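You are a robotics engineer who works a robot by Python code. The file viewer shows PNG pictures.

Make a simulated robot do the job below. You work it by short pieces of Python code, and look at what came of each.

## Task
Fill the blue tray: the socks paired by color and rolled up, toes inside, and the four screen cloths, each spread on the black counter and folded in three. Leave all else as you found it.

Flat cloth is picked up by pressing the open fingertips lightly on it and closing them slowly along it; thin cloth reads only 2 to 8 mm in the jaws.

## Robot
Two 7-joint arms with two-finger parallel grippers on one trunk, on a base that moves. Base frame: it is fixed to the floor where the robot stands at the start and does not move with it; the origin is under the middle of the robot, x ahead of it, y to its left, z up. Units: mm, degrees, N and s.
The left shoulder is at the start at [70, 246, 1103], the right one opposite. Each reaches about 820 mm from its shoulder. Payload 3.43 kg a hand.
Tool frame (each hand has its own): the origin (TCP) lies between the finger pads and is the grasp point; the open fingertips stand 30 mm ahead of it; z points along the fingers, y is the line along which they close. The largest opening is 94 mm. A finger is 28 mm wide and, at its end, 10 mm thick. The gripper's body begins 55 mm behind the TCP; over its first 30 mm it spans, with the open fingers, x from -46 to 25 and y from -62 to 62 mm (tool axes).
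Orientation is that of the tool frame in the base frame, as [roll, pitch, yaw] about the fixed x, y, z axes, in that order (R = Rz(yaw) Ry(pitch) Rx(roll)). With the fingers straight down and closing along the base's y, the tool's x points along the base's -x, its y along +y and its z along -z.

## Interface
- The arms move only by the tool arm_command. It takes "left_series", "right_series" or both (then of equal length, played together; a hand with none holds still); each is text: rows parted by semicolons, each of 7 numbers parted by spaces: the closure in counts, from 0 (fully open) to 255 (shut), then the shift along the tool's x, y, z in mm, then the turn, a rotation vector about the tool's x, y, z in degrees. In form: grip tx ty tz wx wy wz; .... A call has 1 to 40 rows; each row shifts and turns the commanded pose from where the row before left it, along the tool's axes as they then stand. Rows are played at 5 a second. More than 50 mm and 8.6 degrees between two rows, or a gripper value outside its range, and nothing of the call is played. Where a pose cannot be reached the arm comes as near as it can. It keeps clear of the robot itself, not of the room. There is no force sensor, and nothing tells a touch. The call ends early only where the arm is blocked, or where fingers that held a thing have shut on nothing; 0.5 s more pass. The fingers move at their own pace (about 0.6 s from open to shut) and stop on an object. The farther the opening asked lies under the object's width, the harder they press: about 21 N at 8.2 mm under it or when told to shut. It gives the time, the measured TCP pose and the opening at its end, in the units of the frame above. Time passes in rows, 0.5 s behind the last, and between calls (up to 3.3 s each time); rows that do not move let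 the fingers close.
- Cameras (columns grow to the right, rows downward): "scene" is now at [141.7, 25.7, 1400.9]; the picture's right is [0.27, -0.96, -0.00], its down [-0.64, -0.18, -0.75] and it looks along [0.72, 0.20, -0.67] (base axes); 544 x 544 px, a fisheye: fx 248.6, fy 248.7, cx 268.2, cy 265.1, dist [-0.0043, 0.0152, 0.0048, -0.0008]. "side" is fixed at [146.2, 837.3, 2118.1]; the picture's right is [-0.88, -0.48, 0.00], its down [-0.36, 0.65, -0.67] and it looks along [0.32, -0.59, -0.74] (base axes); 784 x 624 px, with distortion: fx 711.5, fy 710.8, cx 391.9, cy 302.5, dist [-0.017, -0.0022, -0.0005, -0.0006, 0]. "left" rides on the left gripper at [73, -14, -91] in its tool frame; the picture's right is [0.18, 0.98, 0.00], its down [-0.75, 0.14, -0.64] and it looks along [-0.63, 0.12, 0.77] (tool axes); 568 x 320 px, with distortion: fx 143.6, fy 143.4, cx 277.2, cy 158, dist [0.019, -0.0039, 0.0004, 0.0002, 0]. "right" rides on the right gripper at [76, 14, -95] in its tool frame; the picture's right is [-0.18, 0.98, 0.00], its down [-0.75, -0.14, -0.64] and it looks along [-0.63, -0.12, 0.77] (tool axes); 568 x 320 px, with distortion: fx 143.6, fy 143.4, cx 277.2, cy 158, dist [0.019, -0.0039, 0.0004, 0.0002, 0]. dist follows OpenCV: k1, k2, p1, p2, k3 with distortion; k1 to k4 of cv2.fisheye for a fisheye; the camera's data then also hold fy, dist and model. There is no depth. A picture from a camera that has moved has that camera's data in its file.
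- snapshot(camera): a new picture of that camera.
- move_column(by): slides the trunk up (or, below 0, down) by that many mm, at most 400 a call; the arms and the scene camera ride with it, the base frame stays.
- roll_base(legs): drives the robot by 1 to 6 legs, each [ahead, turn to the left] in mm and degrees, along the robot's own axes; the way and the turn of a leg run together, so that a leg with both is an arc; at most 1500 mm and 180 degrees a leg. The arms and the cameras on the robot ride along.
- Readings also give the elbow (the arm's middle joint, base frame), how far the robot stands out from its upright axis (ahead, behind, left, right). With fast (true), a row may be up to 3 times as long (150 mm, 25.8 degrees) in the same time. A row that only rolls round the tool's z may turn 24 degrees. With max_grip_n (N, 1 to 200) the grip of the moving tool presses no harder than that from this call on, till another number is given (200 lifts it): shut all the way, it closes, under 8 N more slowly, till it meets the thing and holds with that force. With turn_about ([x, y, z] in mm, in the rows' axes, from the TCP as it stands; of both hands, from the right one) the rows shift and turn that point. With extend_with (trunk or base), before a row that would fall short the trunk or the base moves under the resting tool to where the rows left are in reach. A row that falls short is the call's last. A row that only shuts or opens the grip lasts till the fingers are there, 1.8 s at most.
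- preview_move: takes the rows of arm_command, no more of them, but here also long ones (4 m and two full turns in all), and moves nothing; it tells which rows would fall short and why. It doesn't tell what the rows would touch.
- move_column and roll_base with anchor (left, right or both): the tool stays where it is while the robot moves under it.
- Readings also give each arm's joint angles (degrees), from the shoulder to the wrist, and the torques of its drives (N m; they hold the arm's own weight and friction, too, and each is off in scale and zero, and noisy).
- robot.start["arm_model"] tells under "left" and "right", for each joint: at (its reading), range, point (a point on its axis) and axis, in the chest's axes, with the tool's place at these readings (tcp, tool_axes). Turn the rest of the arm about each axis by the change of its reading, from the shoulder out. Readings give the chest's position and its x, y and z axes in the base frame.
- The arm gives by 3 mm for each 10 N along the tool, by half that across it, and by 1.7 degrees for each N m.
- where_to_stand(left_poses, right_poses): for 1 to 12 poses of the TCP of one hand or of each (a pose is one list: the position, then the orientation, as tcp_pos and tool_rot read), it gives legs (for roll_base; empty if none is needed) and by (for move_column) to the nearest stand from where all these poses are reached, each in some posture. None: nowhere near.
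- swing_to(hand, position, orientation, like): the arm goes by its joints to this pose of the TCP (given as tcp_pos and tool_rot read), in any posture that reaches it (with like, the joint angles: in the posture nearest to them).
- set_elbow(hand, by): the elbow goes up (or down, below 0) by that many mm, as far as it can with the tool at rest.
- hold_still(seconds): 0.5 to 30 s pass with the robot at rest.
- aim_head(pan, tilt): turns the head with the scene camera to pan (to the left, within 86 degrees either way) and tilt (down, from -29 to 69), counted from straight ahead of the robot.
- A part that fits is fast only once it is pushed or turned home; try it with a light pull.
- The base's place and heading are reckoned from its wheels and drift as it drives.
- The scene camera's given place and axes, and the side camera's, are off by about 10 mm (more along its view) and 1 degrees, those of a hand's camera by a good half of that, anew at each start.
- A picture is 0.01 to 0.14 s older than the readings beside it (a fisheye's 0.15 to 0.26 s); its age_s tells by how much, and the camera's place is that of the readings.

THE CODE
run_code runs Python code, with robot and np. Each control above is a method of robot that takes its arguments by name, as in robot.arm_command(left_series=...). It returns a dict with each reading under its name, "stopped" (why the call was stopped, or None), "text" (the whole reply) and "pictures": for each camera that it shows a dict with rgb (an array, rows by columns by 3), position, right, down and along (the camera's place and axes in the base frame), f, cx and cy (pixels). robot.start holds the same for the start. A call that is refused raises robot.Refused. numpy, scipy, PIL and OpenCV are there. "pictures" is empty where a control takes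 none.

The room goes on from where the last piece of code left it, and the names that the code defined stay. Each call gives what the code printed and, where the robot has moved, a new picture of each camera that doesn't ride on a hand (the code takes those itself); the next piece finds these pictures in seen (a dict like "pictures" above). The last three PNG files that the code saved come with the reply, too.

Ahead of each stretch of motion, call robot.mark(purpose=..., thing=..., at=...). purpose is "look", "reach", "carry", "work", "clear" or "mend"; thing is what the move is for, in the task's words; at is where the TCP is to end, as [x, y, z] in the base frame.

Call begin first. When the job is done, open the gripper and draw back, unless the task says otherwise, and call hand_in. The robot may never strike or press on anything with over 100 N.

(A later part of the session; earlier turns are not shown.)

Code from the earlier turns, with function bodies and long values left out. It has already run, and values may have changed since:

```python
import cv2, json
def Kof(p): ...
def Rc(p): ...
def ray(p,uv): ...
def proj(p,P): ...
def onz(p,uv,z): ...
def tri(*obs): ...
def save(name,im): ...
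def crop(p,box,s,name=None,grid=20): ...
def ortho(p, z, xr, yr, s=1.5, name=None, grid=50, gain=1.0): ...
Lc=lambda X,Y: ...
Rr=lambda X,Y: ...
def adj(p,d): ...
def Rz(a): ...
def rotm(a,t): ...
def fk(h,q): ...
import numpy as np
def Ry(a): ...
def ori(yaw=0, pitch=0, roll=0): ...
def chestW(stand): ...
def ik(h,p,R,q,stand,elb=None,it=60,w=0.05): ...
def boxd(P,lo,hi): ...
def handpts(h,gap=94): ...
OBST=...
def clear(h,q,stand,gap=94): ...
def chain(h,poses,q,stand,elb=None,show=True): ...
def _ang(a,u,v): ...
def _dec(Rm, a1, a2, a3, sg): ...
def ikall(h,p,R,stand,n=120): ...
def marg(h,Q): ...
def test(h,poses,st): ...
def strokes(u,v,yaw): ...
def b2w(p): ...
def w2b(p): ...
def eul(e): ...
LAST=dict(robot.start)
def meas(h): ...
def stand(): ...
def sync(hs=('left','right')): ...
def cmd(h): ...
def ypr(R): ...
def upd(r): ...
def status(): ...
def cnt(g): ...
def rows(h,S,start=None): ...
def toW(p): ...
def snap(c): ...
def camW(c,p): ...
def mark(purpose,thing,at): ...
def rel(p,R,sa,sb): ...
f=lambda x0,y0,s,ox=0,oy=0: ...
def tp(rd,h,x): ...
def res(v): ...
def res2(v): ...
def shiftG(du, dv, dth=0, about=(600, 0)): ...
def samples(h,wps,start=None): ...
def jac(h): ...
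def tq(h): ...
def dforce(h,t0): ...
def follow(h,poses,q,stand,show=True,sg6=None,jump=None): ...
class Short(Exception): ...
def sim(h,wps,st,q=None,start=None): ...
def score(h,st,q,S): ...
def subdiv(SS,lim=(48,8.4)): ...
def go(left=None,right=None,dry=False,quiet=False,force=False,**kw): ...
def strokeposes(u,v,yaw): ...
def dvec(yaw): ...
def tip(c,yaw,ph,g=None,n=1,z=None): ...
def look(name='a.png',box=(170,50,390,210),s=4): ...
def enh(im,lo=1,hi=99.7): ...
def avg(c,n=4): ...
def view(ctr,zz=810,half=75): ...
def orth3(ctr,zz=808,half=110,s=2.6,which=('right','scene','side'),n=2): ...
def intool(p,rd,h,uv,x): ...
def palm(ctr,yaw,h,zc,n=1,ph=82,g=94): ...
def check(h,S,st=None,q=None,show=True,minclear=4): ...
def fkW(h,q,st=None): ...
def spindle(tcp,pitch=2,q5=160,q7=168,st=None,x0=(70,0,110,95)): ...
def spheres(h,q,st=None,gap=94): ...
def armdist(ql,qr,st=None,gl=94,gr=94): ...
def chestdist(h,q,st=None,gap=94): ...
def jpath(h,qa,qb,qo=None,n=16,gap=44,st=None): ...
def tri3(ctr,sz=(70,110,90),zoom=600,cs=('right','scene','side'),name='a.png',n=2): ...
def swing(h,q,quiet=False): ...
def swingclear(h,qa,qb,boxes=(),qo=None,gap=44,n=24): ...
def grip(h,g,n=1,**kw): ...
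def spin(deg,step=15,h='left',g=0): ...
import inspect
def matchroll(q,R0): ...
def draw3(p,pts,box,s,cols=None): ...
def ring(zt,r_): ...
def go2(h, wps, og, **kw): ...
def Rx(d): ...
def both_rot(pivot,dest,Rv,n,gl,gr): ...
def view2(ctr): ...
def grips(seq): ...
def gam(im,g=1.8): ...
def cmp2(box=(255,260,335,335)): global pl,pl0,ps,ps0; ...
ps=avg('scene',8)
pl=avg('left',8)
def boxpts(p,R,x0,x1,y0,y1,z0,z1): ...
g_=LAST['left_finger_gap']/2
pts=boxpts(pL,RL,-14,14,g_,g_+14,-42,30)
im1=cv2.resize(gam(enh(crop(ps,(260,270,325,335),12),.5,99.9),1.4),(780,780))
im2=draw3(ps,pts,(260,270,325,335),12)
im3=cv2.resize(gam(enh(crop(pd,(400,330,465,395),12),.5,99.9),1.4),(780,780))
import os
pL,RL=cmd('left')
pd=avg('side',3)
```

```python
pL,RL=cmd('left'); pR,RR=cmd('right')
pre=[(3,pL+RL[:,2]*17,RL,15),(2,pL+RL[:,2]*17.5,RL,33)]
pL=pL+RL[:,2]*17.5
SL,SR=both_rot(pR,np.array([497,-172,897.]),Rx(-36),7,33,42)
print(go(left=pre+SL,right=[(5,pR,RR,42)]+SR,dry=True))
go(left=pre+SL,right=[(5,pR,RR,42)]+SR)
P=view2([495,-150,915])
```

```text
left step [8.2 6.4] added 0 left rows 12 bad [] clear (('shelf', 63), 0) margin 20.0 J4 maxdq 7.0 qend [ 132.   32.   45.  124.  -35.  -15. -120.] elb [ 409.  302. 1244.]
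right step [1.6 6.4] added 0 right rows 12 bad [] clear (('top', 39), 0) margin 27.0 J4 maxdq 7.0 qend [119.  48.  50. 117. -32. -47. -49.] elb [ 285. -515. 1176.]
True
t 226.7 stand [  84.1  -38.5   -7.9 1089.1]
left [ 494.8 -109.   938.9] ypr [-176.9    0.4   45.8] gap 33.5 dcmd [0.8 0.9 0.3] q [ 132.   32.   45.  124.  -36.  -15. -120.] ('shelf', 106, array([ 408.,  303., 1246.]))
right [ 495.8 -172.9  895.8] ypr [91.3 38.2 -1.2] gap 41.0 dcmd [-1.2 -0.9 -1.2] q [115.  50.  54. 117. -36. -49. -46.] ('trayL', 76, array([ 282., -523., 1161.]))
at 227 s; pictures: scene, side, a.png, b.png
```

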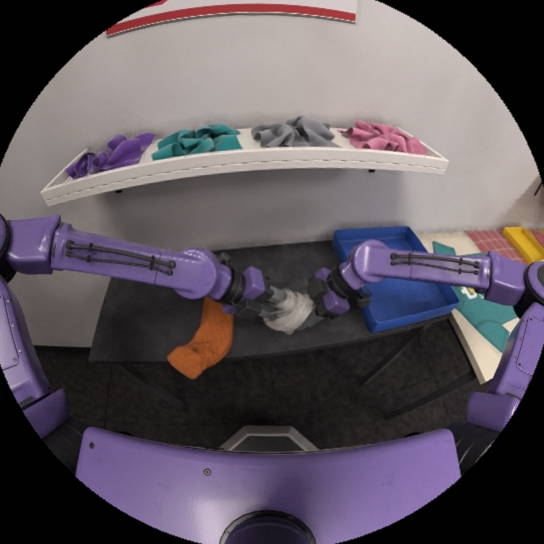

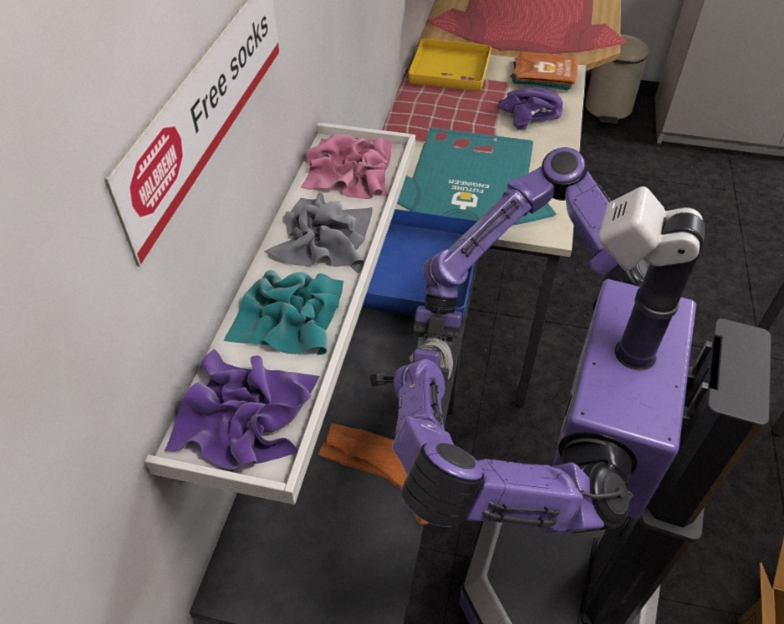

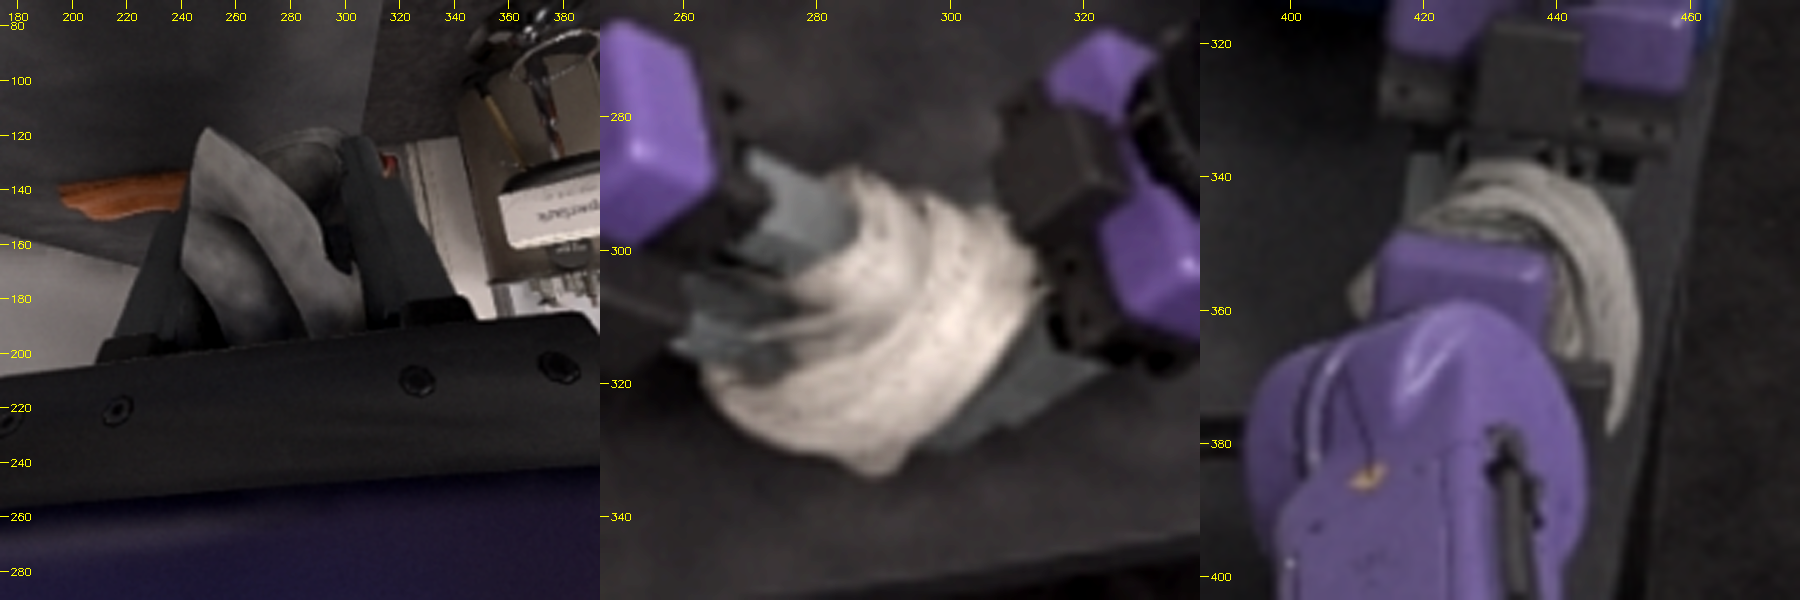

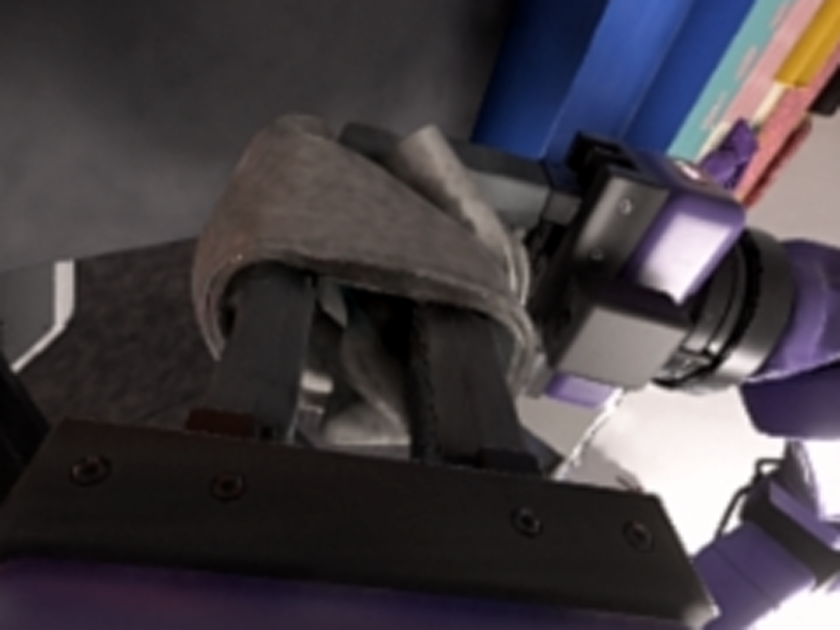

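```python
pL,RL=meas('left'); pR,RR=cmd('right'); ax=RL[:,2]
s_t=(pR-(pL+30*ax))@ax; print('pad centre beyond tips',s_t)
p2=pR-ax*(s_t-19)+np.array([-2,0,0])+RR[:,2]*4
mark('reach','white sock roll',p2)
go(right=[(1,pR,RR,90),(3,p2,RR,90),(1,p2,RR,50),(1,p2,RR,0)],max_grip_n=200)
P=view2([495,-150,915])
```

```text
pad centre beyond tips 44.433271966144936
t 230.4 stand [  84.1  -38.5   -7.9 1089.1]
left [ 496.4 -108.5  939.7] ypr [-176.6    0.3   45.9] gap 33.5 dcmd [2.5 1.3 1.1] q [ 132.   32.   44.  124.  -36.  -14. -119.] ('shelf', 104, array([ 407.,  303., 1246.]))
right [ 492.1 -152.9  910.5] ypr [91.8 38.  -1. ] gap 13.8 dcmd [-2.2 -1.5 -1.1] q [117.  47.  55. 118. -35. -48. -43.] ('trayL', 100, array([ 290., -512., 1173.]))
at 230 s; pictures: scene, side, a.png, b.png
```

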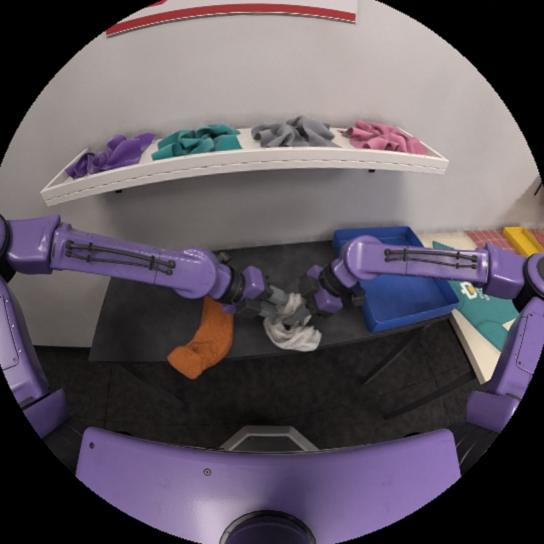

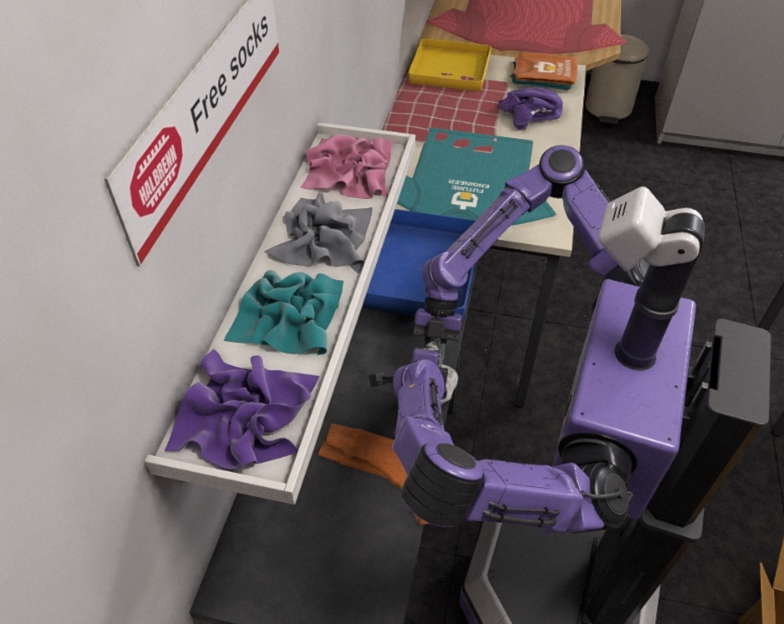

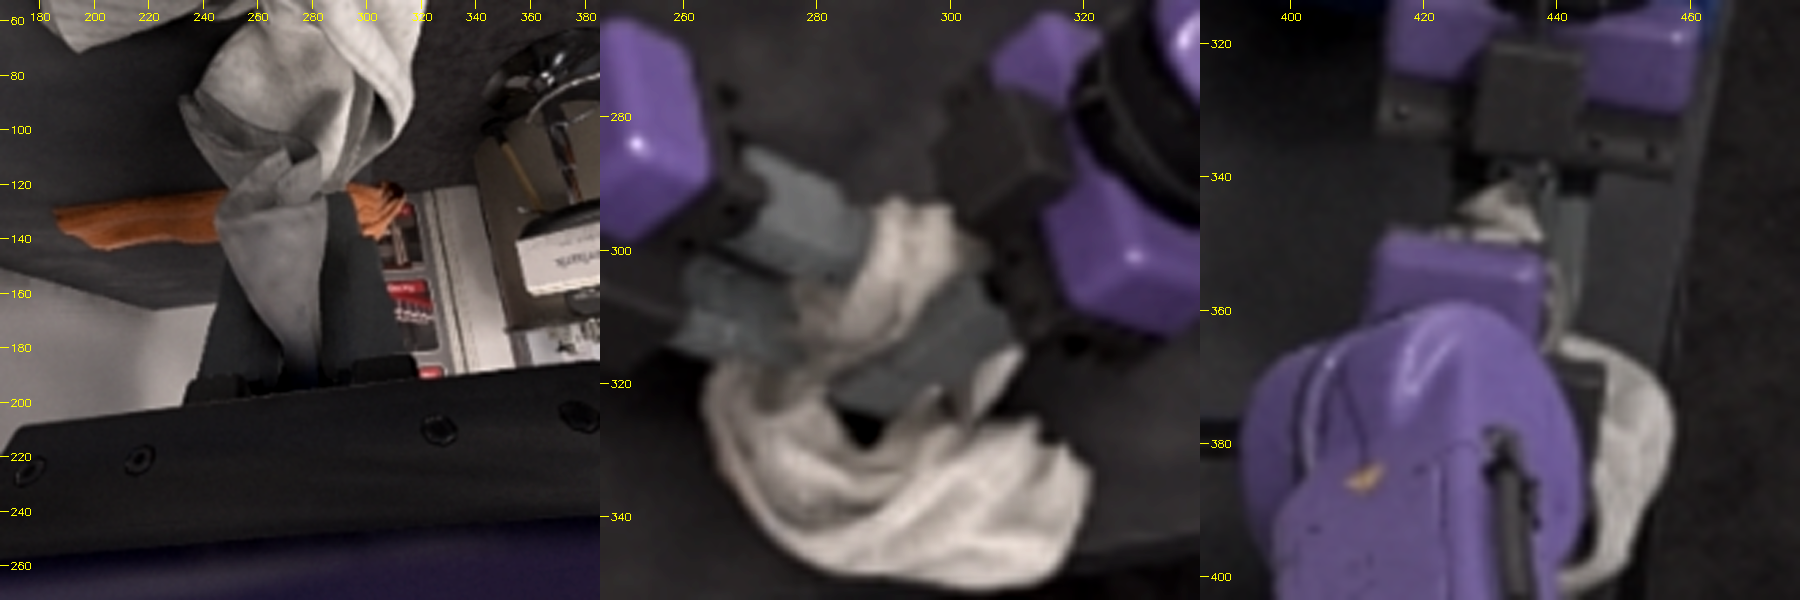

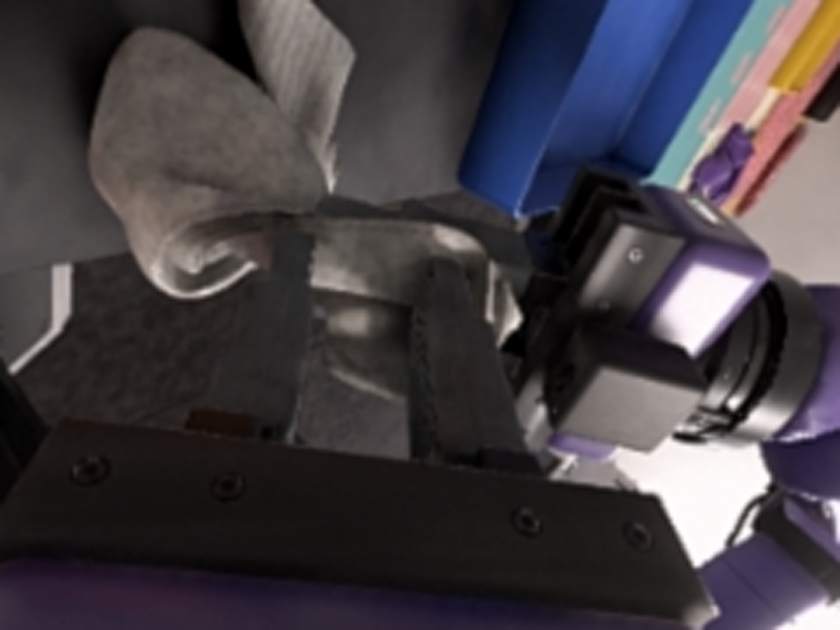

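```python
pL,RL=cmd('left')
mark('mend','white socks',pL-RL[:,2]*90)
go(left=[(2,pL-RL[:,2]*20,RL,30),(3,pL-RL[:,2]*90+np.array([-15,0,0]),RL,40)])
P=tri3(np.array([495,-160,860.]),sz=(150,55,55),zoom=600,cs=('right','scene','side'))
pl=avg('left',2); pr=avg('right',2); save('b.png',np.vstack([cv2.resize(gam(enh(p['rgb'],.5,99.9),1.3),None,fx=2.4,fy=2.4,interpolation=cv2.INTER_CUBIC) for p in (pr,pl)]))
```

```text
t 232.0 stand [  84.3  -38.5   -7.9 1089.1]
left [ 477.   -45.6 1001.1] ypr [-176.8    0.7   46. ] gap 40.5 dcmd [ 0.3 -0.3 -0.1] q [ 145.   50.   42.  133.  -31.  -30. -117.] ('shelf', 89, array([ 348.,  384., 1243.]))
right [ 493.3 -152.4  910.8] ypr [91.7 37.9 -0.9] gap 13.2 dcmd [-0.9 -1.1 -0.8] q [117.  47.  55. 118. -35. -48. -43.] ('trayL', 101, array([ 291., -511., 1174.]))
at 232 s; pictures: scene, side, a.png, b.png
```

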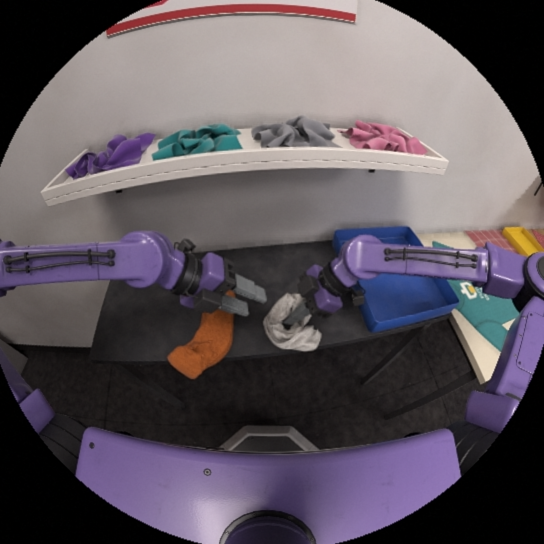

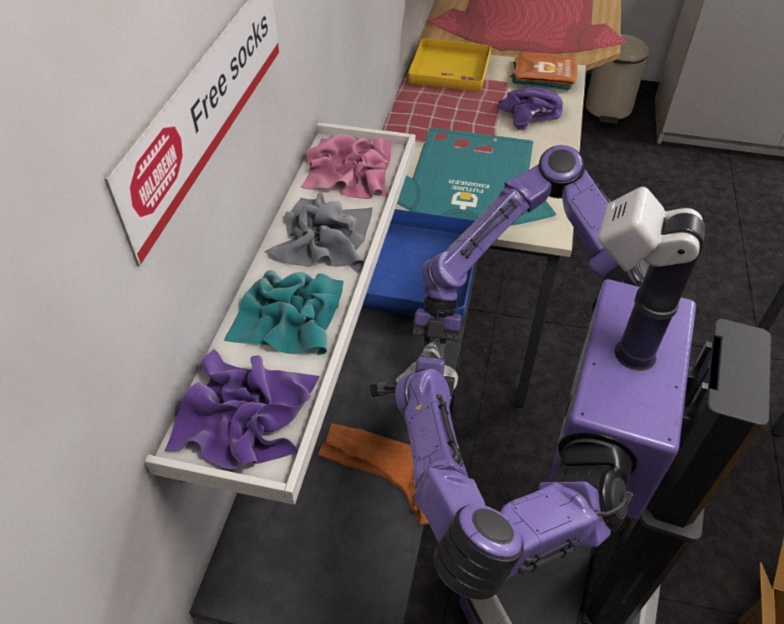

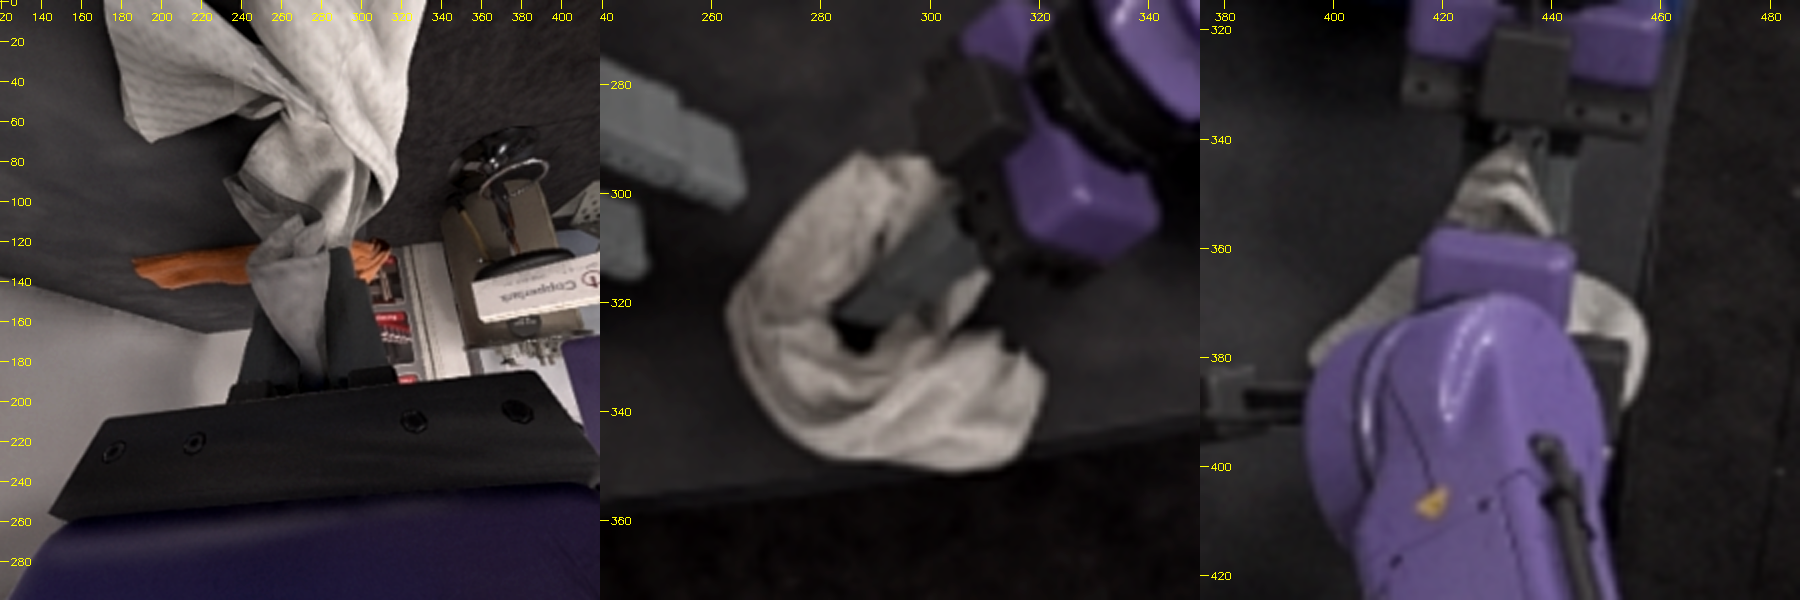

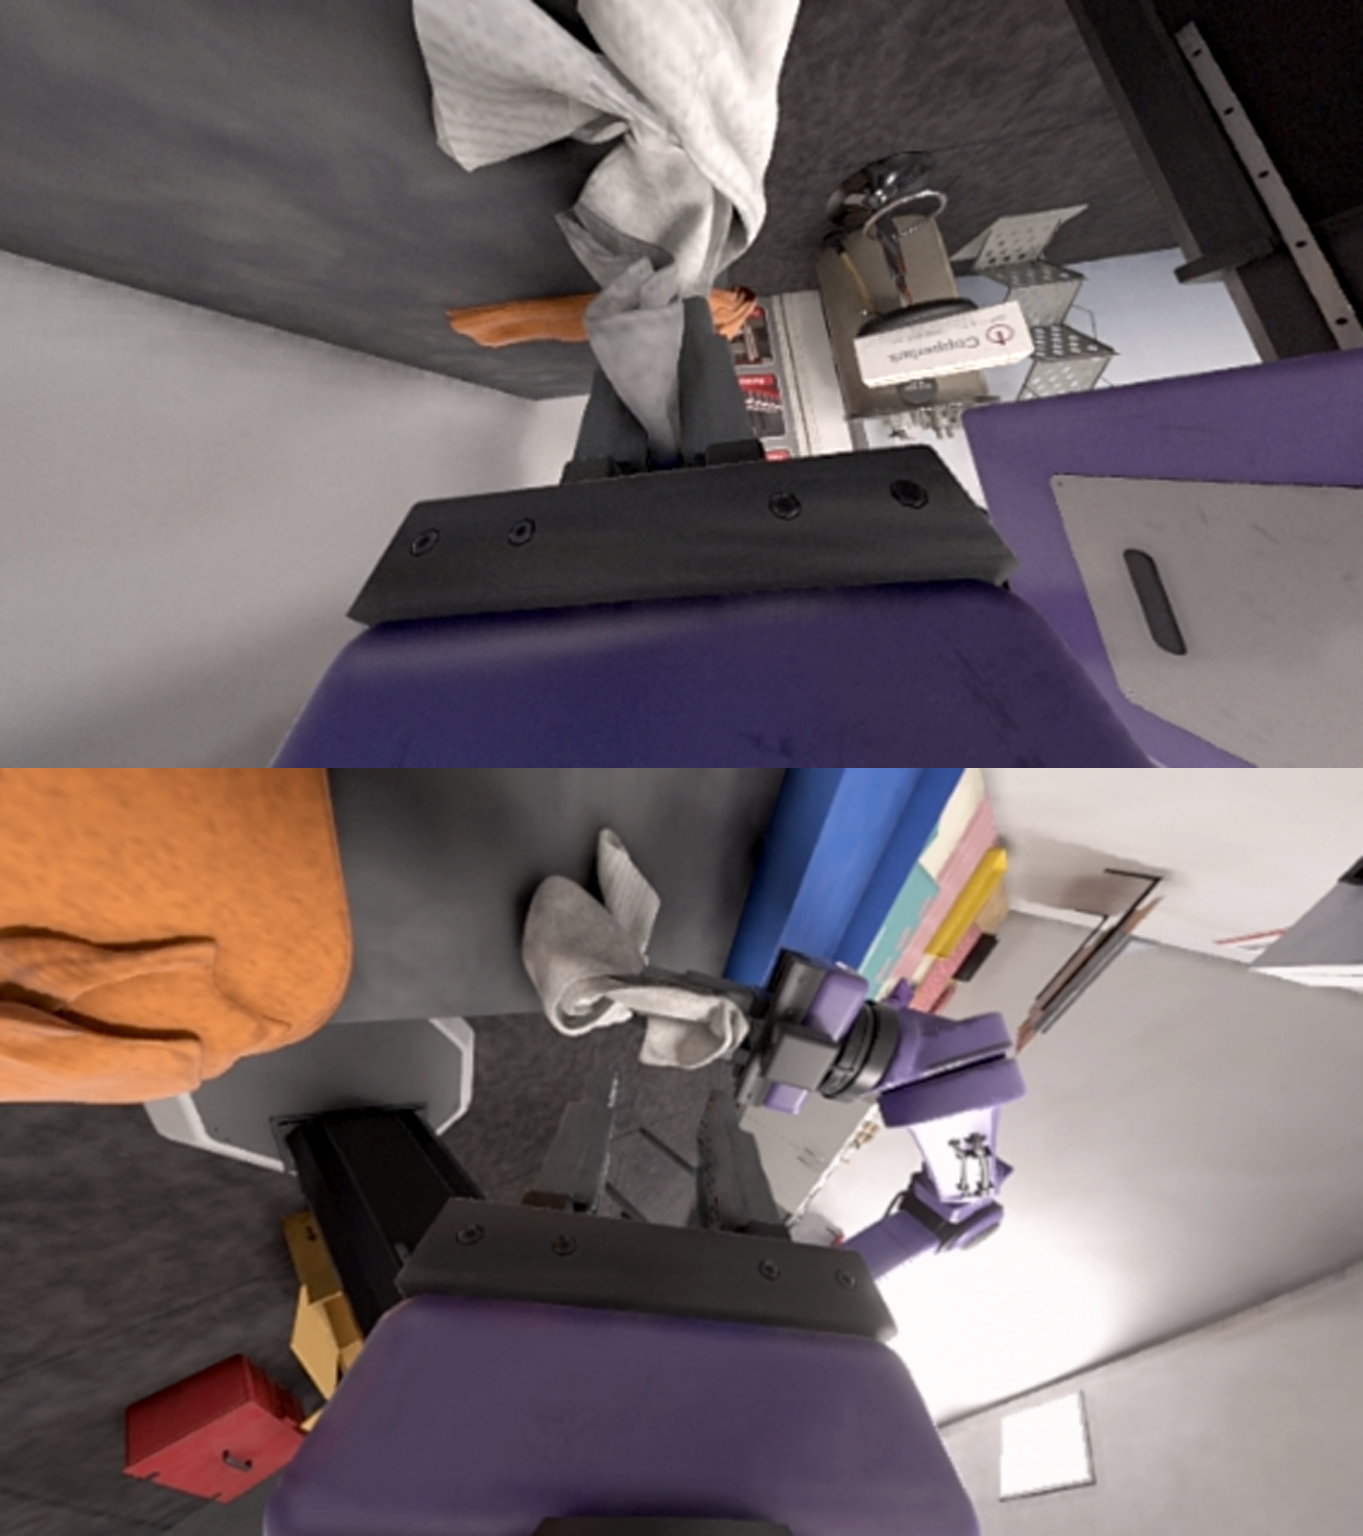

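```python
mark('mend','white socks',[470,-205,1160])
wps=[(2,np.array([492,-165,945.]),ori(92,28,-3),0),(3,np.array([487,-190,1050.]),ori(91,10,-12),0),tip([485,-205],90,-22,0,n=4,z=1150)]
print(go(right=wps,dry=True))
go(right=wps)
P=tri3(np.array([490,-190,980.]),sz=(150,80,90),zoom=600,cs=('left','scene','side'))
```

```text
right step [39.3  6.7] added 0 right rows 9 bad [] clear (('shelf', 82), 2) margin 9.0 J1 maxdq 8.0 qend [161.  38.  62. 113. -24. -95.  -7.] elb [ 191. -463. 1314.]
True
t 234.4 stand [  84.   -38.3   -7.9 1089.7]
left [ 477.   -45.5 1001.5] ypr [-176.9    0.7   46. ] gap 40.5 dcmd [ 0.3 -0.2  0.3] q [ 145.   50.   42.  133.  -31.  -30. -117.] ('shelf', 88, array([ 348.,  383., 1243.]))
right [ 473.1 -206.  1177.5] ypr [ 90.4  -0.  -21.8] gap 13.0 dcmd [-0.6 -1.  -0.3] q [ 155.   40.   67.  113.  -25. -100.   -3.] ('shelf', 105, array([ 204., -472., 1301.]))
at 237 s; pictures: scene, side, a.png
```

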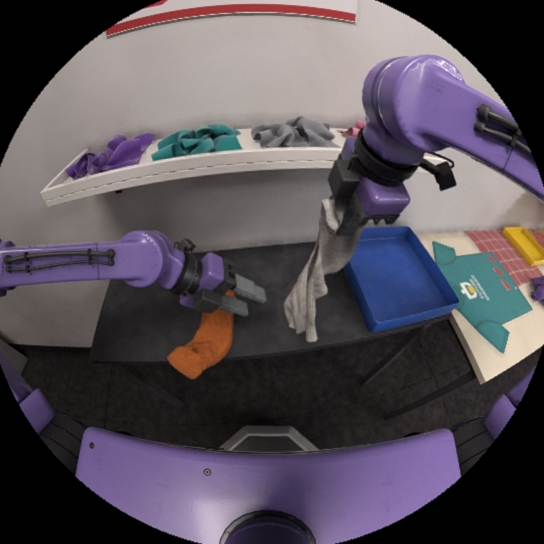

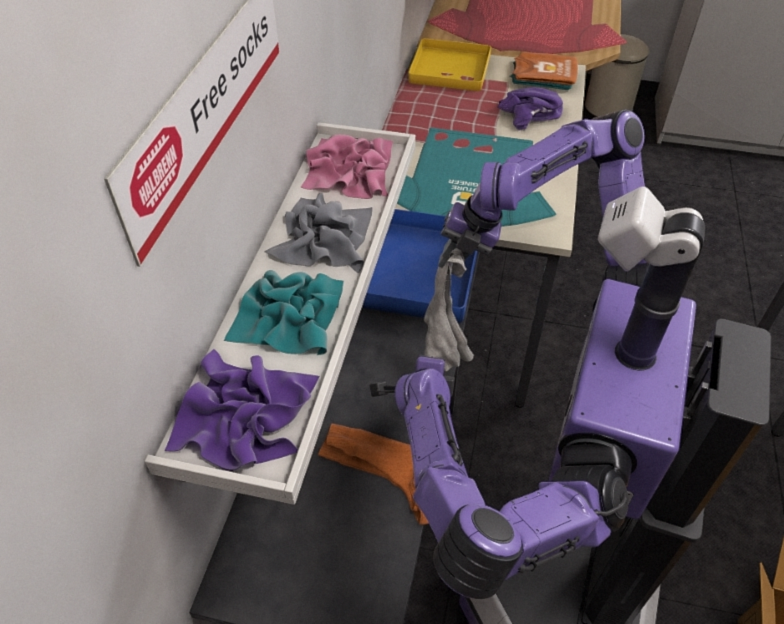

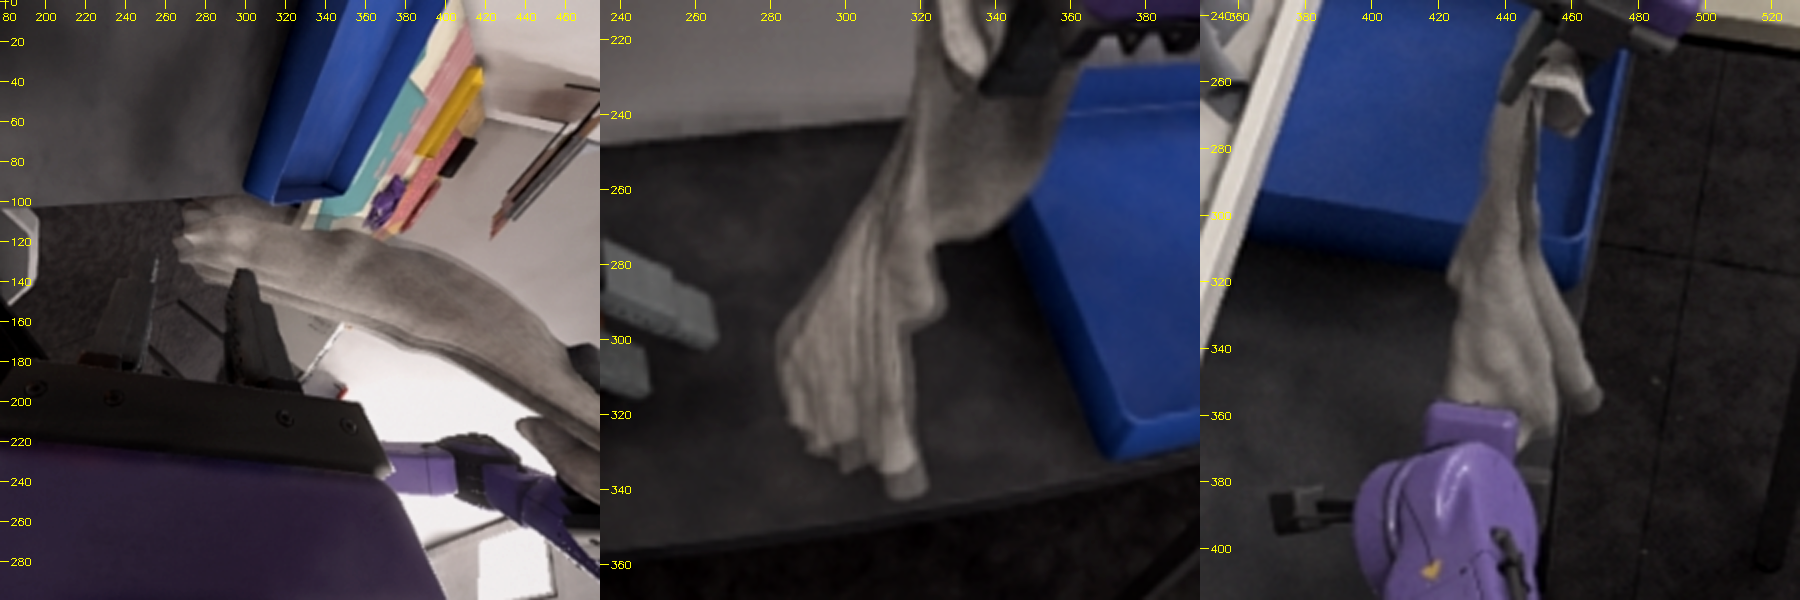

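```python
print(tri((P['scene'],(312,338)),(P['side'],(466,358))))
wps=[tip([560,-165],100,-42,0,n=3,z=1148),tip([624,-122],110,-55,0,n=4,z=1138),tip([628,-120],110,-55,0,n=2,z=1122),tip([612,-134],110,-52,0,n=2,z=1085),
     tip([560,-190],110,-42,0,n=4,z=1000),tip([505,-245],110,-30,0,n=4,z=915),tip([470,-275],110,-22,0,n=3,z=850),tip([457,-283],110,-18,0,n=3,z=818)]
print(go(right=wps,dry=True))
S=samples('right',wps); print(len(S))
```

```text
(array([ 425.6, -178.4,  903. ]), [0.4, 0.4])
right step [29.1  7.4] added 0 right rows 25 bad [] clear (('shelf', 7), 6) margin 4.0 J4 maxdq 11.0 qend [125.  65.  41. 138. -89. -65. -26.] elb [ 213. -560. 1152.]
True
25
at 237 s; pictures: none, as the robot has not moved
```

```python
pr=avg('right',3); pl=avg('left',3); ps=avg('scene',4); pd=avg('side',4)
A=np.hstack([cv2.resize(gam(enh(crop(ps,(270,180,380,350),5),.5,99.9),1.2),(550,850)),cv2.resize(gam(enh(crop(pd,(400,235,490,375),6),.5,99.9),1.2),(550,850))])
B=np.vstack([cv2.resize(gam(enh(crop(pr,(140,0,420,170),2.5),.5,99.9),1.2),(700,425)),cv2.resize(gam(enh(crop(pl,(250,80,568,273),2.2),.5,99.9),1.2),(700,425))])
save('a.png',np.hstack([A,B]))
```

```text
at 239 s; pictures: a.png
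```

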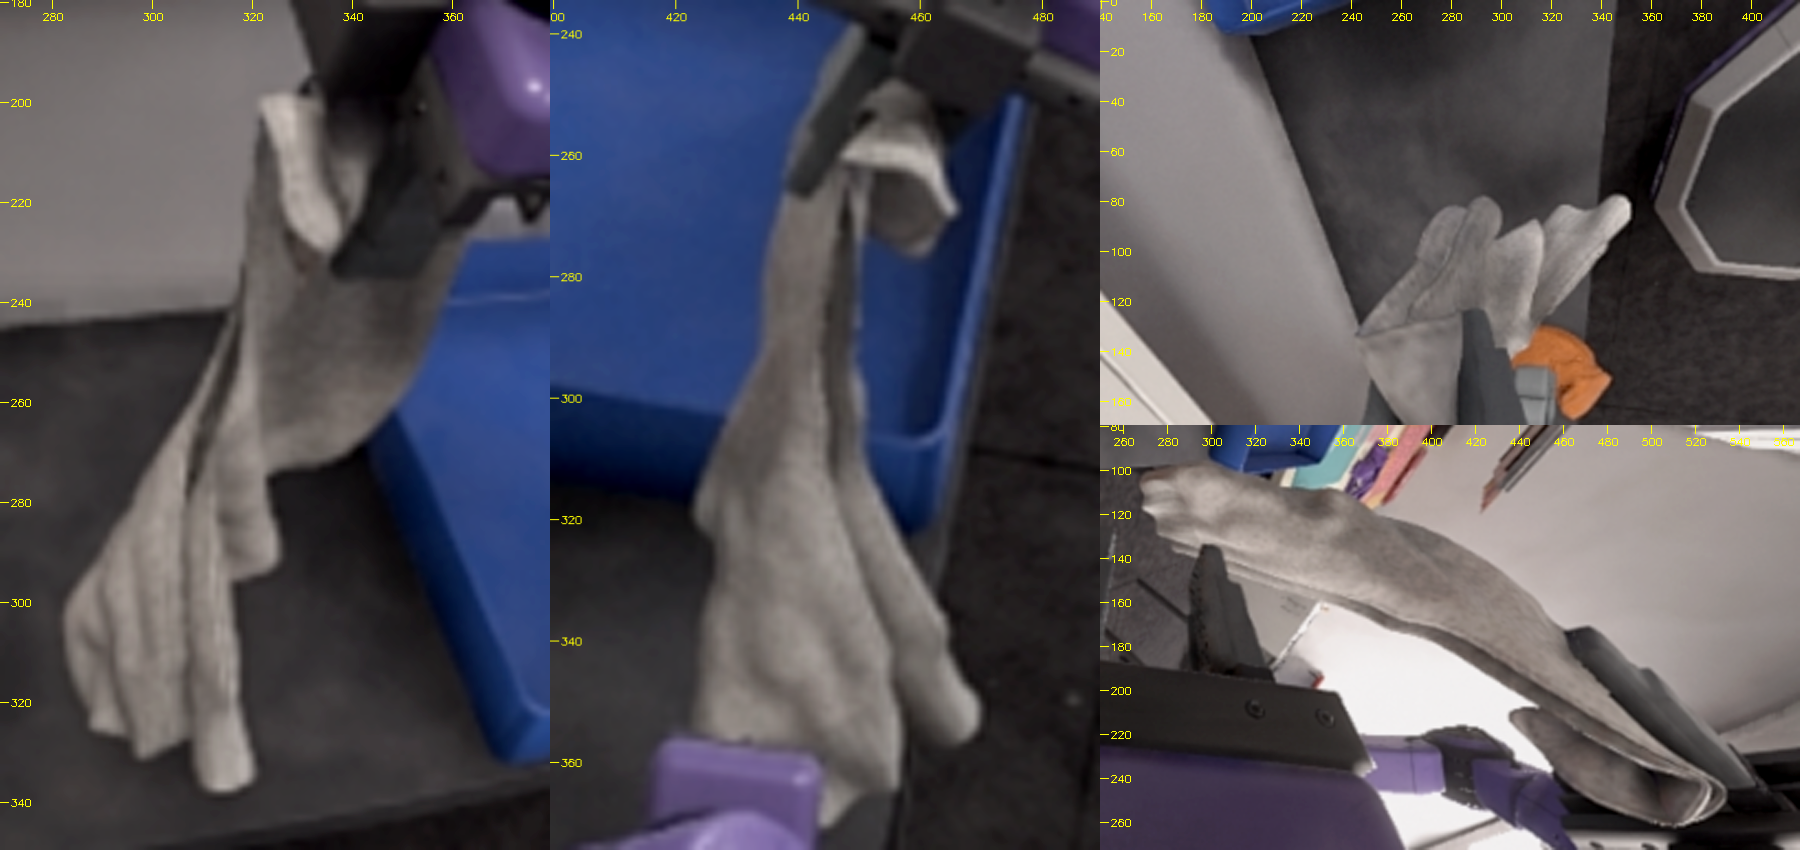

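```python
wps=[tip([550,-170],110,-38,0,n=3,z=1142),tip([600,-142],130,-54,0,n=3,z=1108),tip([648,-114],136,-62,0,n=3,z=1078),tip([650,-112],136,-61,0,n=2,z=1062),tip([632,-128],136,-57,0,n=2,z=1035),
     tip([583,-177],132,-46,0,n=3,z=975),tip([530,-228],124,-32,0,n=3,z=908),tip([482,-266],115,-18,0,n=3,z=855),tip([440,-288],108,-10,0,n=4,z=826)]
ok=go(right=wps,dry=True)
```

```text
right step [31.7  5.5] added 6 right rows 32 bad [] clear (('shelf', -6), 14) margin 7.0 J4 maxdq 6.0 qend [116.  66.  54. 137. -77. -79. -23.] elb [ 216. -563. 1134.]
at 239 s; pictures: none, as the robot has not moved
```

```python
wps=[tip([545,-168],110,-38,0,n=3,z=1140),tip([590,-135],130,-54,0,n=3,z=1105),tip([620,-106],138,-58,0,n=3,z=1076),tip([622,-104],138,-58,0,n=2,z=1060),tip([608,-121],138,-55,0,n=2,z=1035),
     tip([567,-172],134,-45,0,n=3,z=975),tip([521,-225],125,-30,0,n=3,z=908),tip([478,-264],116,-15,0,n=3,z=857),tip([440,-288],108,-4,0,n=4,z=828)]
ok=go(right=wps,dry=True)
S=subdiv({'right':samples('right',wps)})['right']
```

```text
right step [30.7  5.8] added 6 right rows 32 bad [] clear (('shelf', 4), 13) margin 11.0 J4 maxdq 6.0 qend [123.  58.  47. 132. -67. -78. -26.] elb [ 239. -546. 1167.]
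at 239 s; pictures: none, as the robot has not moved
```

```python
print(OBST)
def handpts(p,R,g=20):
    L=[]
    for (x0,x1,y0,y1,z0,z1) in [(-14,14,-g/2-14,g/2+14,-55,30),(-25,25,-62,62,-125,-55),(-46,-25,-22,22,-105,-52),(64,104,-5,40,-125,-85),(-40,40,-40,40,-200,-125)]:
        L+=[[x,y,z] for x in np.linspace(x0,x1,3) for y in np.linspace(y0,y1,5) for z in np.linspace(z0,z1,4)]
    return p+np.array(L)@R.T
def shelfd(P3):
    lo=np.array([610,-510,1181]);hi=np.array([835,346,1218]); return np.linalg.norm(np.maximum(0,np.maximum(lo-P3,P3-hi)),axis=1).min()
print([round(shelfd(handpts(s[0],s[1]))) for s in S])
```

```text
{'shelf': ((610, -510, 1181), (840, 346, 1218)), 'wall': ((829, -2000, 0), (900, 2000, 3000)), 'brkL': ((815, 265, 1065), (840, 295, 1181)), 'brkR': ((815, -460, 1065), (840, -430, 1181)), 'trayL': ((454, -365, 790), (816, -357, 856)), 'trayR': ((454, -677, 790), (816, -668, 856)), 'trayN': ((453, -677, 790), (460, -357, 856)), 'trayF': ((808, -677, 790), (816, -357, 856)), 'brkL2': ((640, 265, 1171), (840, 295, 1181)), 'brkR2': ((640, -460, 1171), (840, -430, 1181))}
[97, 88, 77, 67, 58, 50, 46, 43, 42, 38, 33, 23, 16, 4, 7, 10, 14, 24, 37, 52, 71, 90, 107, 125, 142, 150, 157, 162, 169, 176, 180, 181]
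at 239 s; pictures: none, as the robot has not moved
```

```python
wps=[tip([535,-166],108,-38,0,n=3,z=1138),tip([578,-128],124,-55,0,n=3,z=1100),tip([606,-98],130,-62,0,n=3,z=1070),tip([609,-97],132,-61,0,n=2,z=1055),tip([598,-116],134,-56,0,n=2,z=1030),
     tip([562,-170],132,-45,0,n=3,z=972),tip([519,-224],125,-30,0,n=3,z=908),tip([478,-264],116,-15,0,n=3,z=857),tip([440,-288],108,-4,0,n=4,z=828)]
ok=go(right=wps,dry=True)
S=subdiv({'right':samples('right',wps)})['right']; dm=min(shelfd(handpts(s[0],s[1])) for s in S); print(dm)
if ok and dm>20:
    mark('mend','white socks',[438,-288,858])
    go(right=wps)
    ps=avg('scene',3); pd=avg('side',3); pl=avg('left',2)
    save('a.png',np.hstack([ortho(p,803,(400,700),(-340,-40),2,None,25,1.2) for p in (ps,pd,pl)]))
```

```text
right step [29.6  8. ] added 0 Traceback (most recent call last):
  File "code38", line 22, in go
    if check(h,S,show=dry) is None:
       ~~~~~^^^^^^^^^^^^^^
  File "code56", line 6, in check
    o=follow(h,[(s[0],s[1]) for s in S],q,st,False,jump=45)
  File "code27", line 20, in follow
    i=(((Q-q)**2).sum(1)+5*np.maximum(0,12-marg(h,Q))**2).argmin(); q=Q[i]; c=clear(h,q,stand,50)
                                                                              ~~~~~^^^^^^^^^^^^^^
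  File "code122", line 7, in handpts
    return p+np.array(L)@R.T
                         ^^^
AttributeError: 'int' object has no attribute 'T'
at 239 s; pictures: none, as the robot has not moved
```

```python
import linecache
hp_new=handpts
import dis
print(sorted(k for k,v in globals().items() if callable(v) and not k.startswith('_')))
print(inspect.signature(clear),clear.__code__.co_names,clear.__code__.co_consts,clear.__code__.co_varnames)
dis.dis(clear)
```

```text
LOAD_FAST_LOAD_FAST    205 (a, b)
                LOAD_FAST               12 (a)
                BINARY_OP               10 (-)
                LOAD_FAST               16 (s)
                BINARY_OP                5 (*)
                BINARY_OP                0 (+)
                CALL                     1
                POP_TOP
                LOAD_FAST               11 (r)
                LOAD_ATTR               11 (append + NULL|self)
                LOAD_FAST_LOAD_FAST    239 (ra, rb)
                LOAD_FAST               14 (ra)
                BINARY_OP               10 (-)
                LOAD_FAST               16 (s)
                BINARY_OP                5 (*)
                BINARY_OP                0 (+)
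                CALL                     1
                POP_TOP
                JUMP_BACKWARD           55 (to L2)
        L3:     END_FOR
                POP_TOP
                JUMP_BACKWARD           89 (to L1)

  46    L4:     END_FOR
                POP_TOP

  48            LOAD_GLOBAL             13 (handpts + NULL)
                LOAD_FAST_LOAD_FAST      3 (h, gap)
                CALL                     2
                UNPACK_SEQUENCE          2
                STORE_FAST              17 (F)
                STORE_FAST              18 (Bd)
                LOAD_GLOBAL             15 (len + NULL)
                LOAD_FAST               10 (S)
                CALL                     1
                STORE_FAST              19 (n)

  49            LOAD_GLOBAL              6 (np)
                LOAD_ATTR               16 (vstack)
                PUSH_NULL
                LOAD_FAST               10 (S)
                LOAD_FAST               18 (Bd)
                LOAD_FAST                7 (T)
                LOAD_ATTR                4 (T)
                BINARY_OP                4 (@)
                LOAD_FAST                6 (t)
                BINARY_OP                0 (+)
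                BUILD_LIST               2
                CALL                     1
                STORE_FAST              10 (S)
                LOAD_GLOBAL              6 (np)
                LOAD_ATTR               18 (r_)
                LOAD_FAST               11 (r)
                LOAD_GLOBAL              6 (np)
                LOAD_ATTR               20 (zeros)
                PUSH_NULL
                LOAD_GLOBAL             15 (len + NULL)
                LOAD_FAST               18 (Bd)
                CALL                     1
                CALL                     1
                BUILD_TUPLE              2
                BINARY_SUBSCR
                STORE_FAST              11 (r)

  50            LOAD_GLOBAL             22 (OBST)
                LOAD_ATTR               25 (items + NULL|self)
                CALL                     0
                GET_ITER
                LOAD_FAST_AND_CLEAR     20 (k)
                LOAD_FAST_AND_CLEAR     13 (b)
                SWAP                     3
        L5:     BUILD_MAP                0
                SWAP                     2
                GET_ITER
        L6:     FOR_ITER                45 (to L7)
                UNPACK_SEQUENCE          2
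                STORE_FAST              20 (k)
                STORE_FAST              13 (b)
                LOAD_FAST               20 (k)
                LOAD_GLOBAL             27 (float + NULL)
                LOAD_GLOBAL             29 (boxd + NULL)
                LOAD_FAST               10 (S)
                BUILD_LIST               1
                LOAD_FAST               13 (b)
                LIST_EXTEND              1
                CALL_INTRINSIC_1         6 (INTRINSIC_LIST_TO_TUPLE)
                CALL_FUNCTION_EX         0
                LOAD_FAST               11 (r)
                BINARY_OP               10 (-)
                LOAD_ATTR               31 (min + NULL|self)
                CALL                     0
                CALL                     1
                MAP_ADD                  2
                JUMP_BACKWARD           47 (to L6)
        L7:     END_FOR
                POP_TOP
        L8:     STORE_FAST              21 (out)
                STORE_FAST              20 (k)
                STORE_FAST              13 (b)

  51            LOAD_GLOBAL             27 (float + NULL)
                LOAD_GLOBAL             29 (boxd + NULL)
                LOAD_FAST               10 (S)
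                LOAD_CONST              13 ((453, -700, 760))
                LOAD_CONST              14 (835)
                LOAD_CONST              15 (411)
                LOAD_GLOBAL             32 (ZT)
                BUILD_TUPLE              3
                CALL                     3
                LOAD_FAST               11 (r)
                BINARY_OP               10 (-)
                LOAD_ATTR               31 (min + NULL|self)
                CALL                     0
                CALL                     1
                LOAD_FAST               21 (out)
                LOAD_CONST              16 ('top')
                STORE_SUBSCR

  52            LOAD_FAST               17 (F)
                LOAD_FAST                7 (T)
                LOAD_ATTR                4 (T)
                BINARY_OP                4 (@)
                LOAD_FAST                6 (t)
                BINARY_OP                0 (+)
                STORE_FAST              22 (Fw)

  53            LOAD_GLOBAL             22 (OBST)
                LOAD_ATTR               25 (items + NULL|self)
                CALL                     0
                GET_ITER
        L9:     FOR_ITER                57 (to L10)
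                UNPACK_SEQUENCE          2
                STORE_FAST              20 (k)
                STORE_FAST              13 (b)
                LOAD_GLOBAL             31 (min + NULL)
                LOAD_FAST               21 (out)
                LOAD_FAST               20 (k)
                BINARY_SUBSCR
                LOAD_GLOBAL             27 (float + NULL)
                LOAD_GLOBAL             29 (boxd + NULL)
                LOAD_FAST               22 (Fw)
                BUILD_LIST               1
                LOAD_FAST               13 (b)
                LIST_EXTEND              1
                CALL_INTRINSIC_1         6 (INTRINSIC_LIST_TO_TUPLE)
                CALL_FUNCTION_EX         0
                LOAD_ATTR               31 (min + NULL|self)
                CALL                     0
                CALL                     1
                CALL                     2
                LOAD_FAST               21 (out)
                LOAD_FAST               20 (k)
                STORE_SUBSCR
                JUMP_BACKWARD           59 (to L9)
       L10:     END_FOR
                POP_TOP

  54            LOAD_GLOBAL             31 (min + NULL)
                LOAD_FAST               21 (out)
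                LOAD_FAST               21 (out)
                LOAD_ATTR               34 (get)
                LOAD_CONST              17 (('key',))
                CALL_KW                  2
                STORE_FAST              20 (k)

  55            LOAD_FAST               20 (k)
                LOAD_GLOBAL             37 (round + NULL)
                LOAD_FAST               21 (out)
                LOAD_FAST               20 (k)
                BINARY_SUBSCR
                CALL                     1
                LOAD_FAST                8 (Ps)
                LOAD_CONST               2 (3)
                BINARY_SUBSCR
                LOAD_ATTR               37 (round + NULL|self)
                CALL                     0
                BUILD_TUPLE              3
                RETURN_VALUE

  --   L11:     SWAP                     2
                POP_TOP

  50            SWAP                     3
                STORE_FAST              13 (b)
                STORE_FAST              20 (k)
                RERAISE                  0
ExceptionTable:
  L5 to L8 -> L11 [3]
at 239 s; pictures: none, as the robot has not moved
```

```python
import functools
@functools.lru_cache(None)
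def _hp(h,gap):
    sg=1 if h=='right' else -1
    def bxp(x0,x1,y0,y1,z0,z1,n=(2,3,2)): return [[x,y,z] for x in np.linspace(x0,x1,n[0]) for y in np.linspace(y0,y1,n[1]) for z in np.linspace(z0,z1,n[2])]
    F=[]
    for k in(-1,1): F+=bxp(-14,14,k*gap/2,k*(gap/2+10),0,30,(2,2,3))+bxp(-14,14,k*gap/2,k*(gap/2+14),-55,0,(2,2,4))
    B=bxp(-25,25,-62,62,-125,-55,(3,5,3))+bxp(-46,-25,-22,22,-105,-52)+bxp(64,104,sg*-2,sg*38,-125,-85,(2,2,2))
    return np.array(F,float),np.array(B,float)
def handpts(h,gap=50): return _hp(h,round(float(gap)))
def hpts(h,p,R,gap=20): F,B=handpts(h,gap); return p+np.vstack([F,B])@R.T
ok=go(right=wps,dry=True)
S=subdiv({'right':samples('right',wps)})['right']; dm=min(shelfd(hpts('right',s[0],s[1])) for s in S); print(dm)
if ok and dm>20:
    mark('mend','white socks',[438,-288,858])
    go(right=wps)
    ps=avg('scene',3); pd=avg('side',3); pl=avg('left',2)
    save('a.png',np.hstack([ortho(p,803,(400,700),(-340,-40),2,None,25,1.2) for p in (ps,pd,pl)]))
```

```text
right step [29.6  8. ] added 0 right rows 26 bad [] clear (('shelf', 28), 7) margin 11.0 J4 maxdq 11.0 qend [123.  58.  47. 132. -67. -78. -26.] elb [ 239. -546. 1167.]
28.322350636441474
t 244.6 stand [  83.9  -38.3   -7.9 1089.6]
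left [ 477.   -45.1 1001.2] ypr [-176.9    0.7   46. ] gap 40.5 dcmd [ 0.3  0.2 -0. ] q [ 145.   50.   42.  133.  -31.  -30. -117.] ('shelf', 88, array([ 348.,  384., 1243.]))
right [ 438.3 -290.2  857.5] ypr [ 1.083e+02 -1.000e-01 -4.100e+00] gap 12.2 dcmd [ 0.3 -1.6 -0.4] q [124.  58.  47. 132. -67. -77. -26.] ('trayN', 54, array([ 238., -546., 1167.]))
at 245 s; pictures: scene, side, a.png
```

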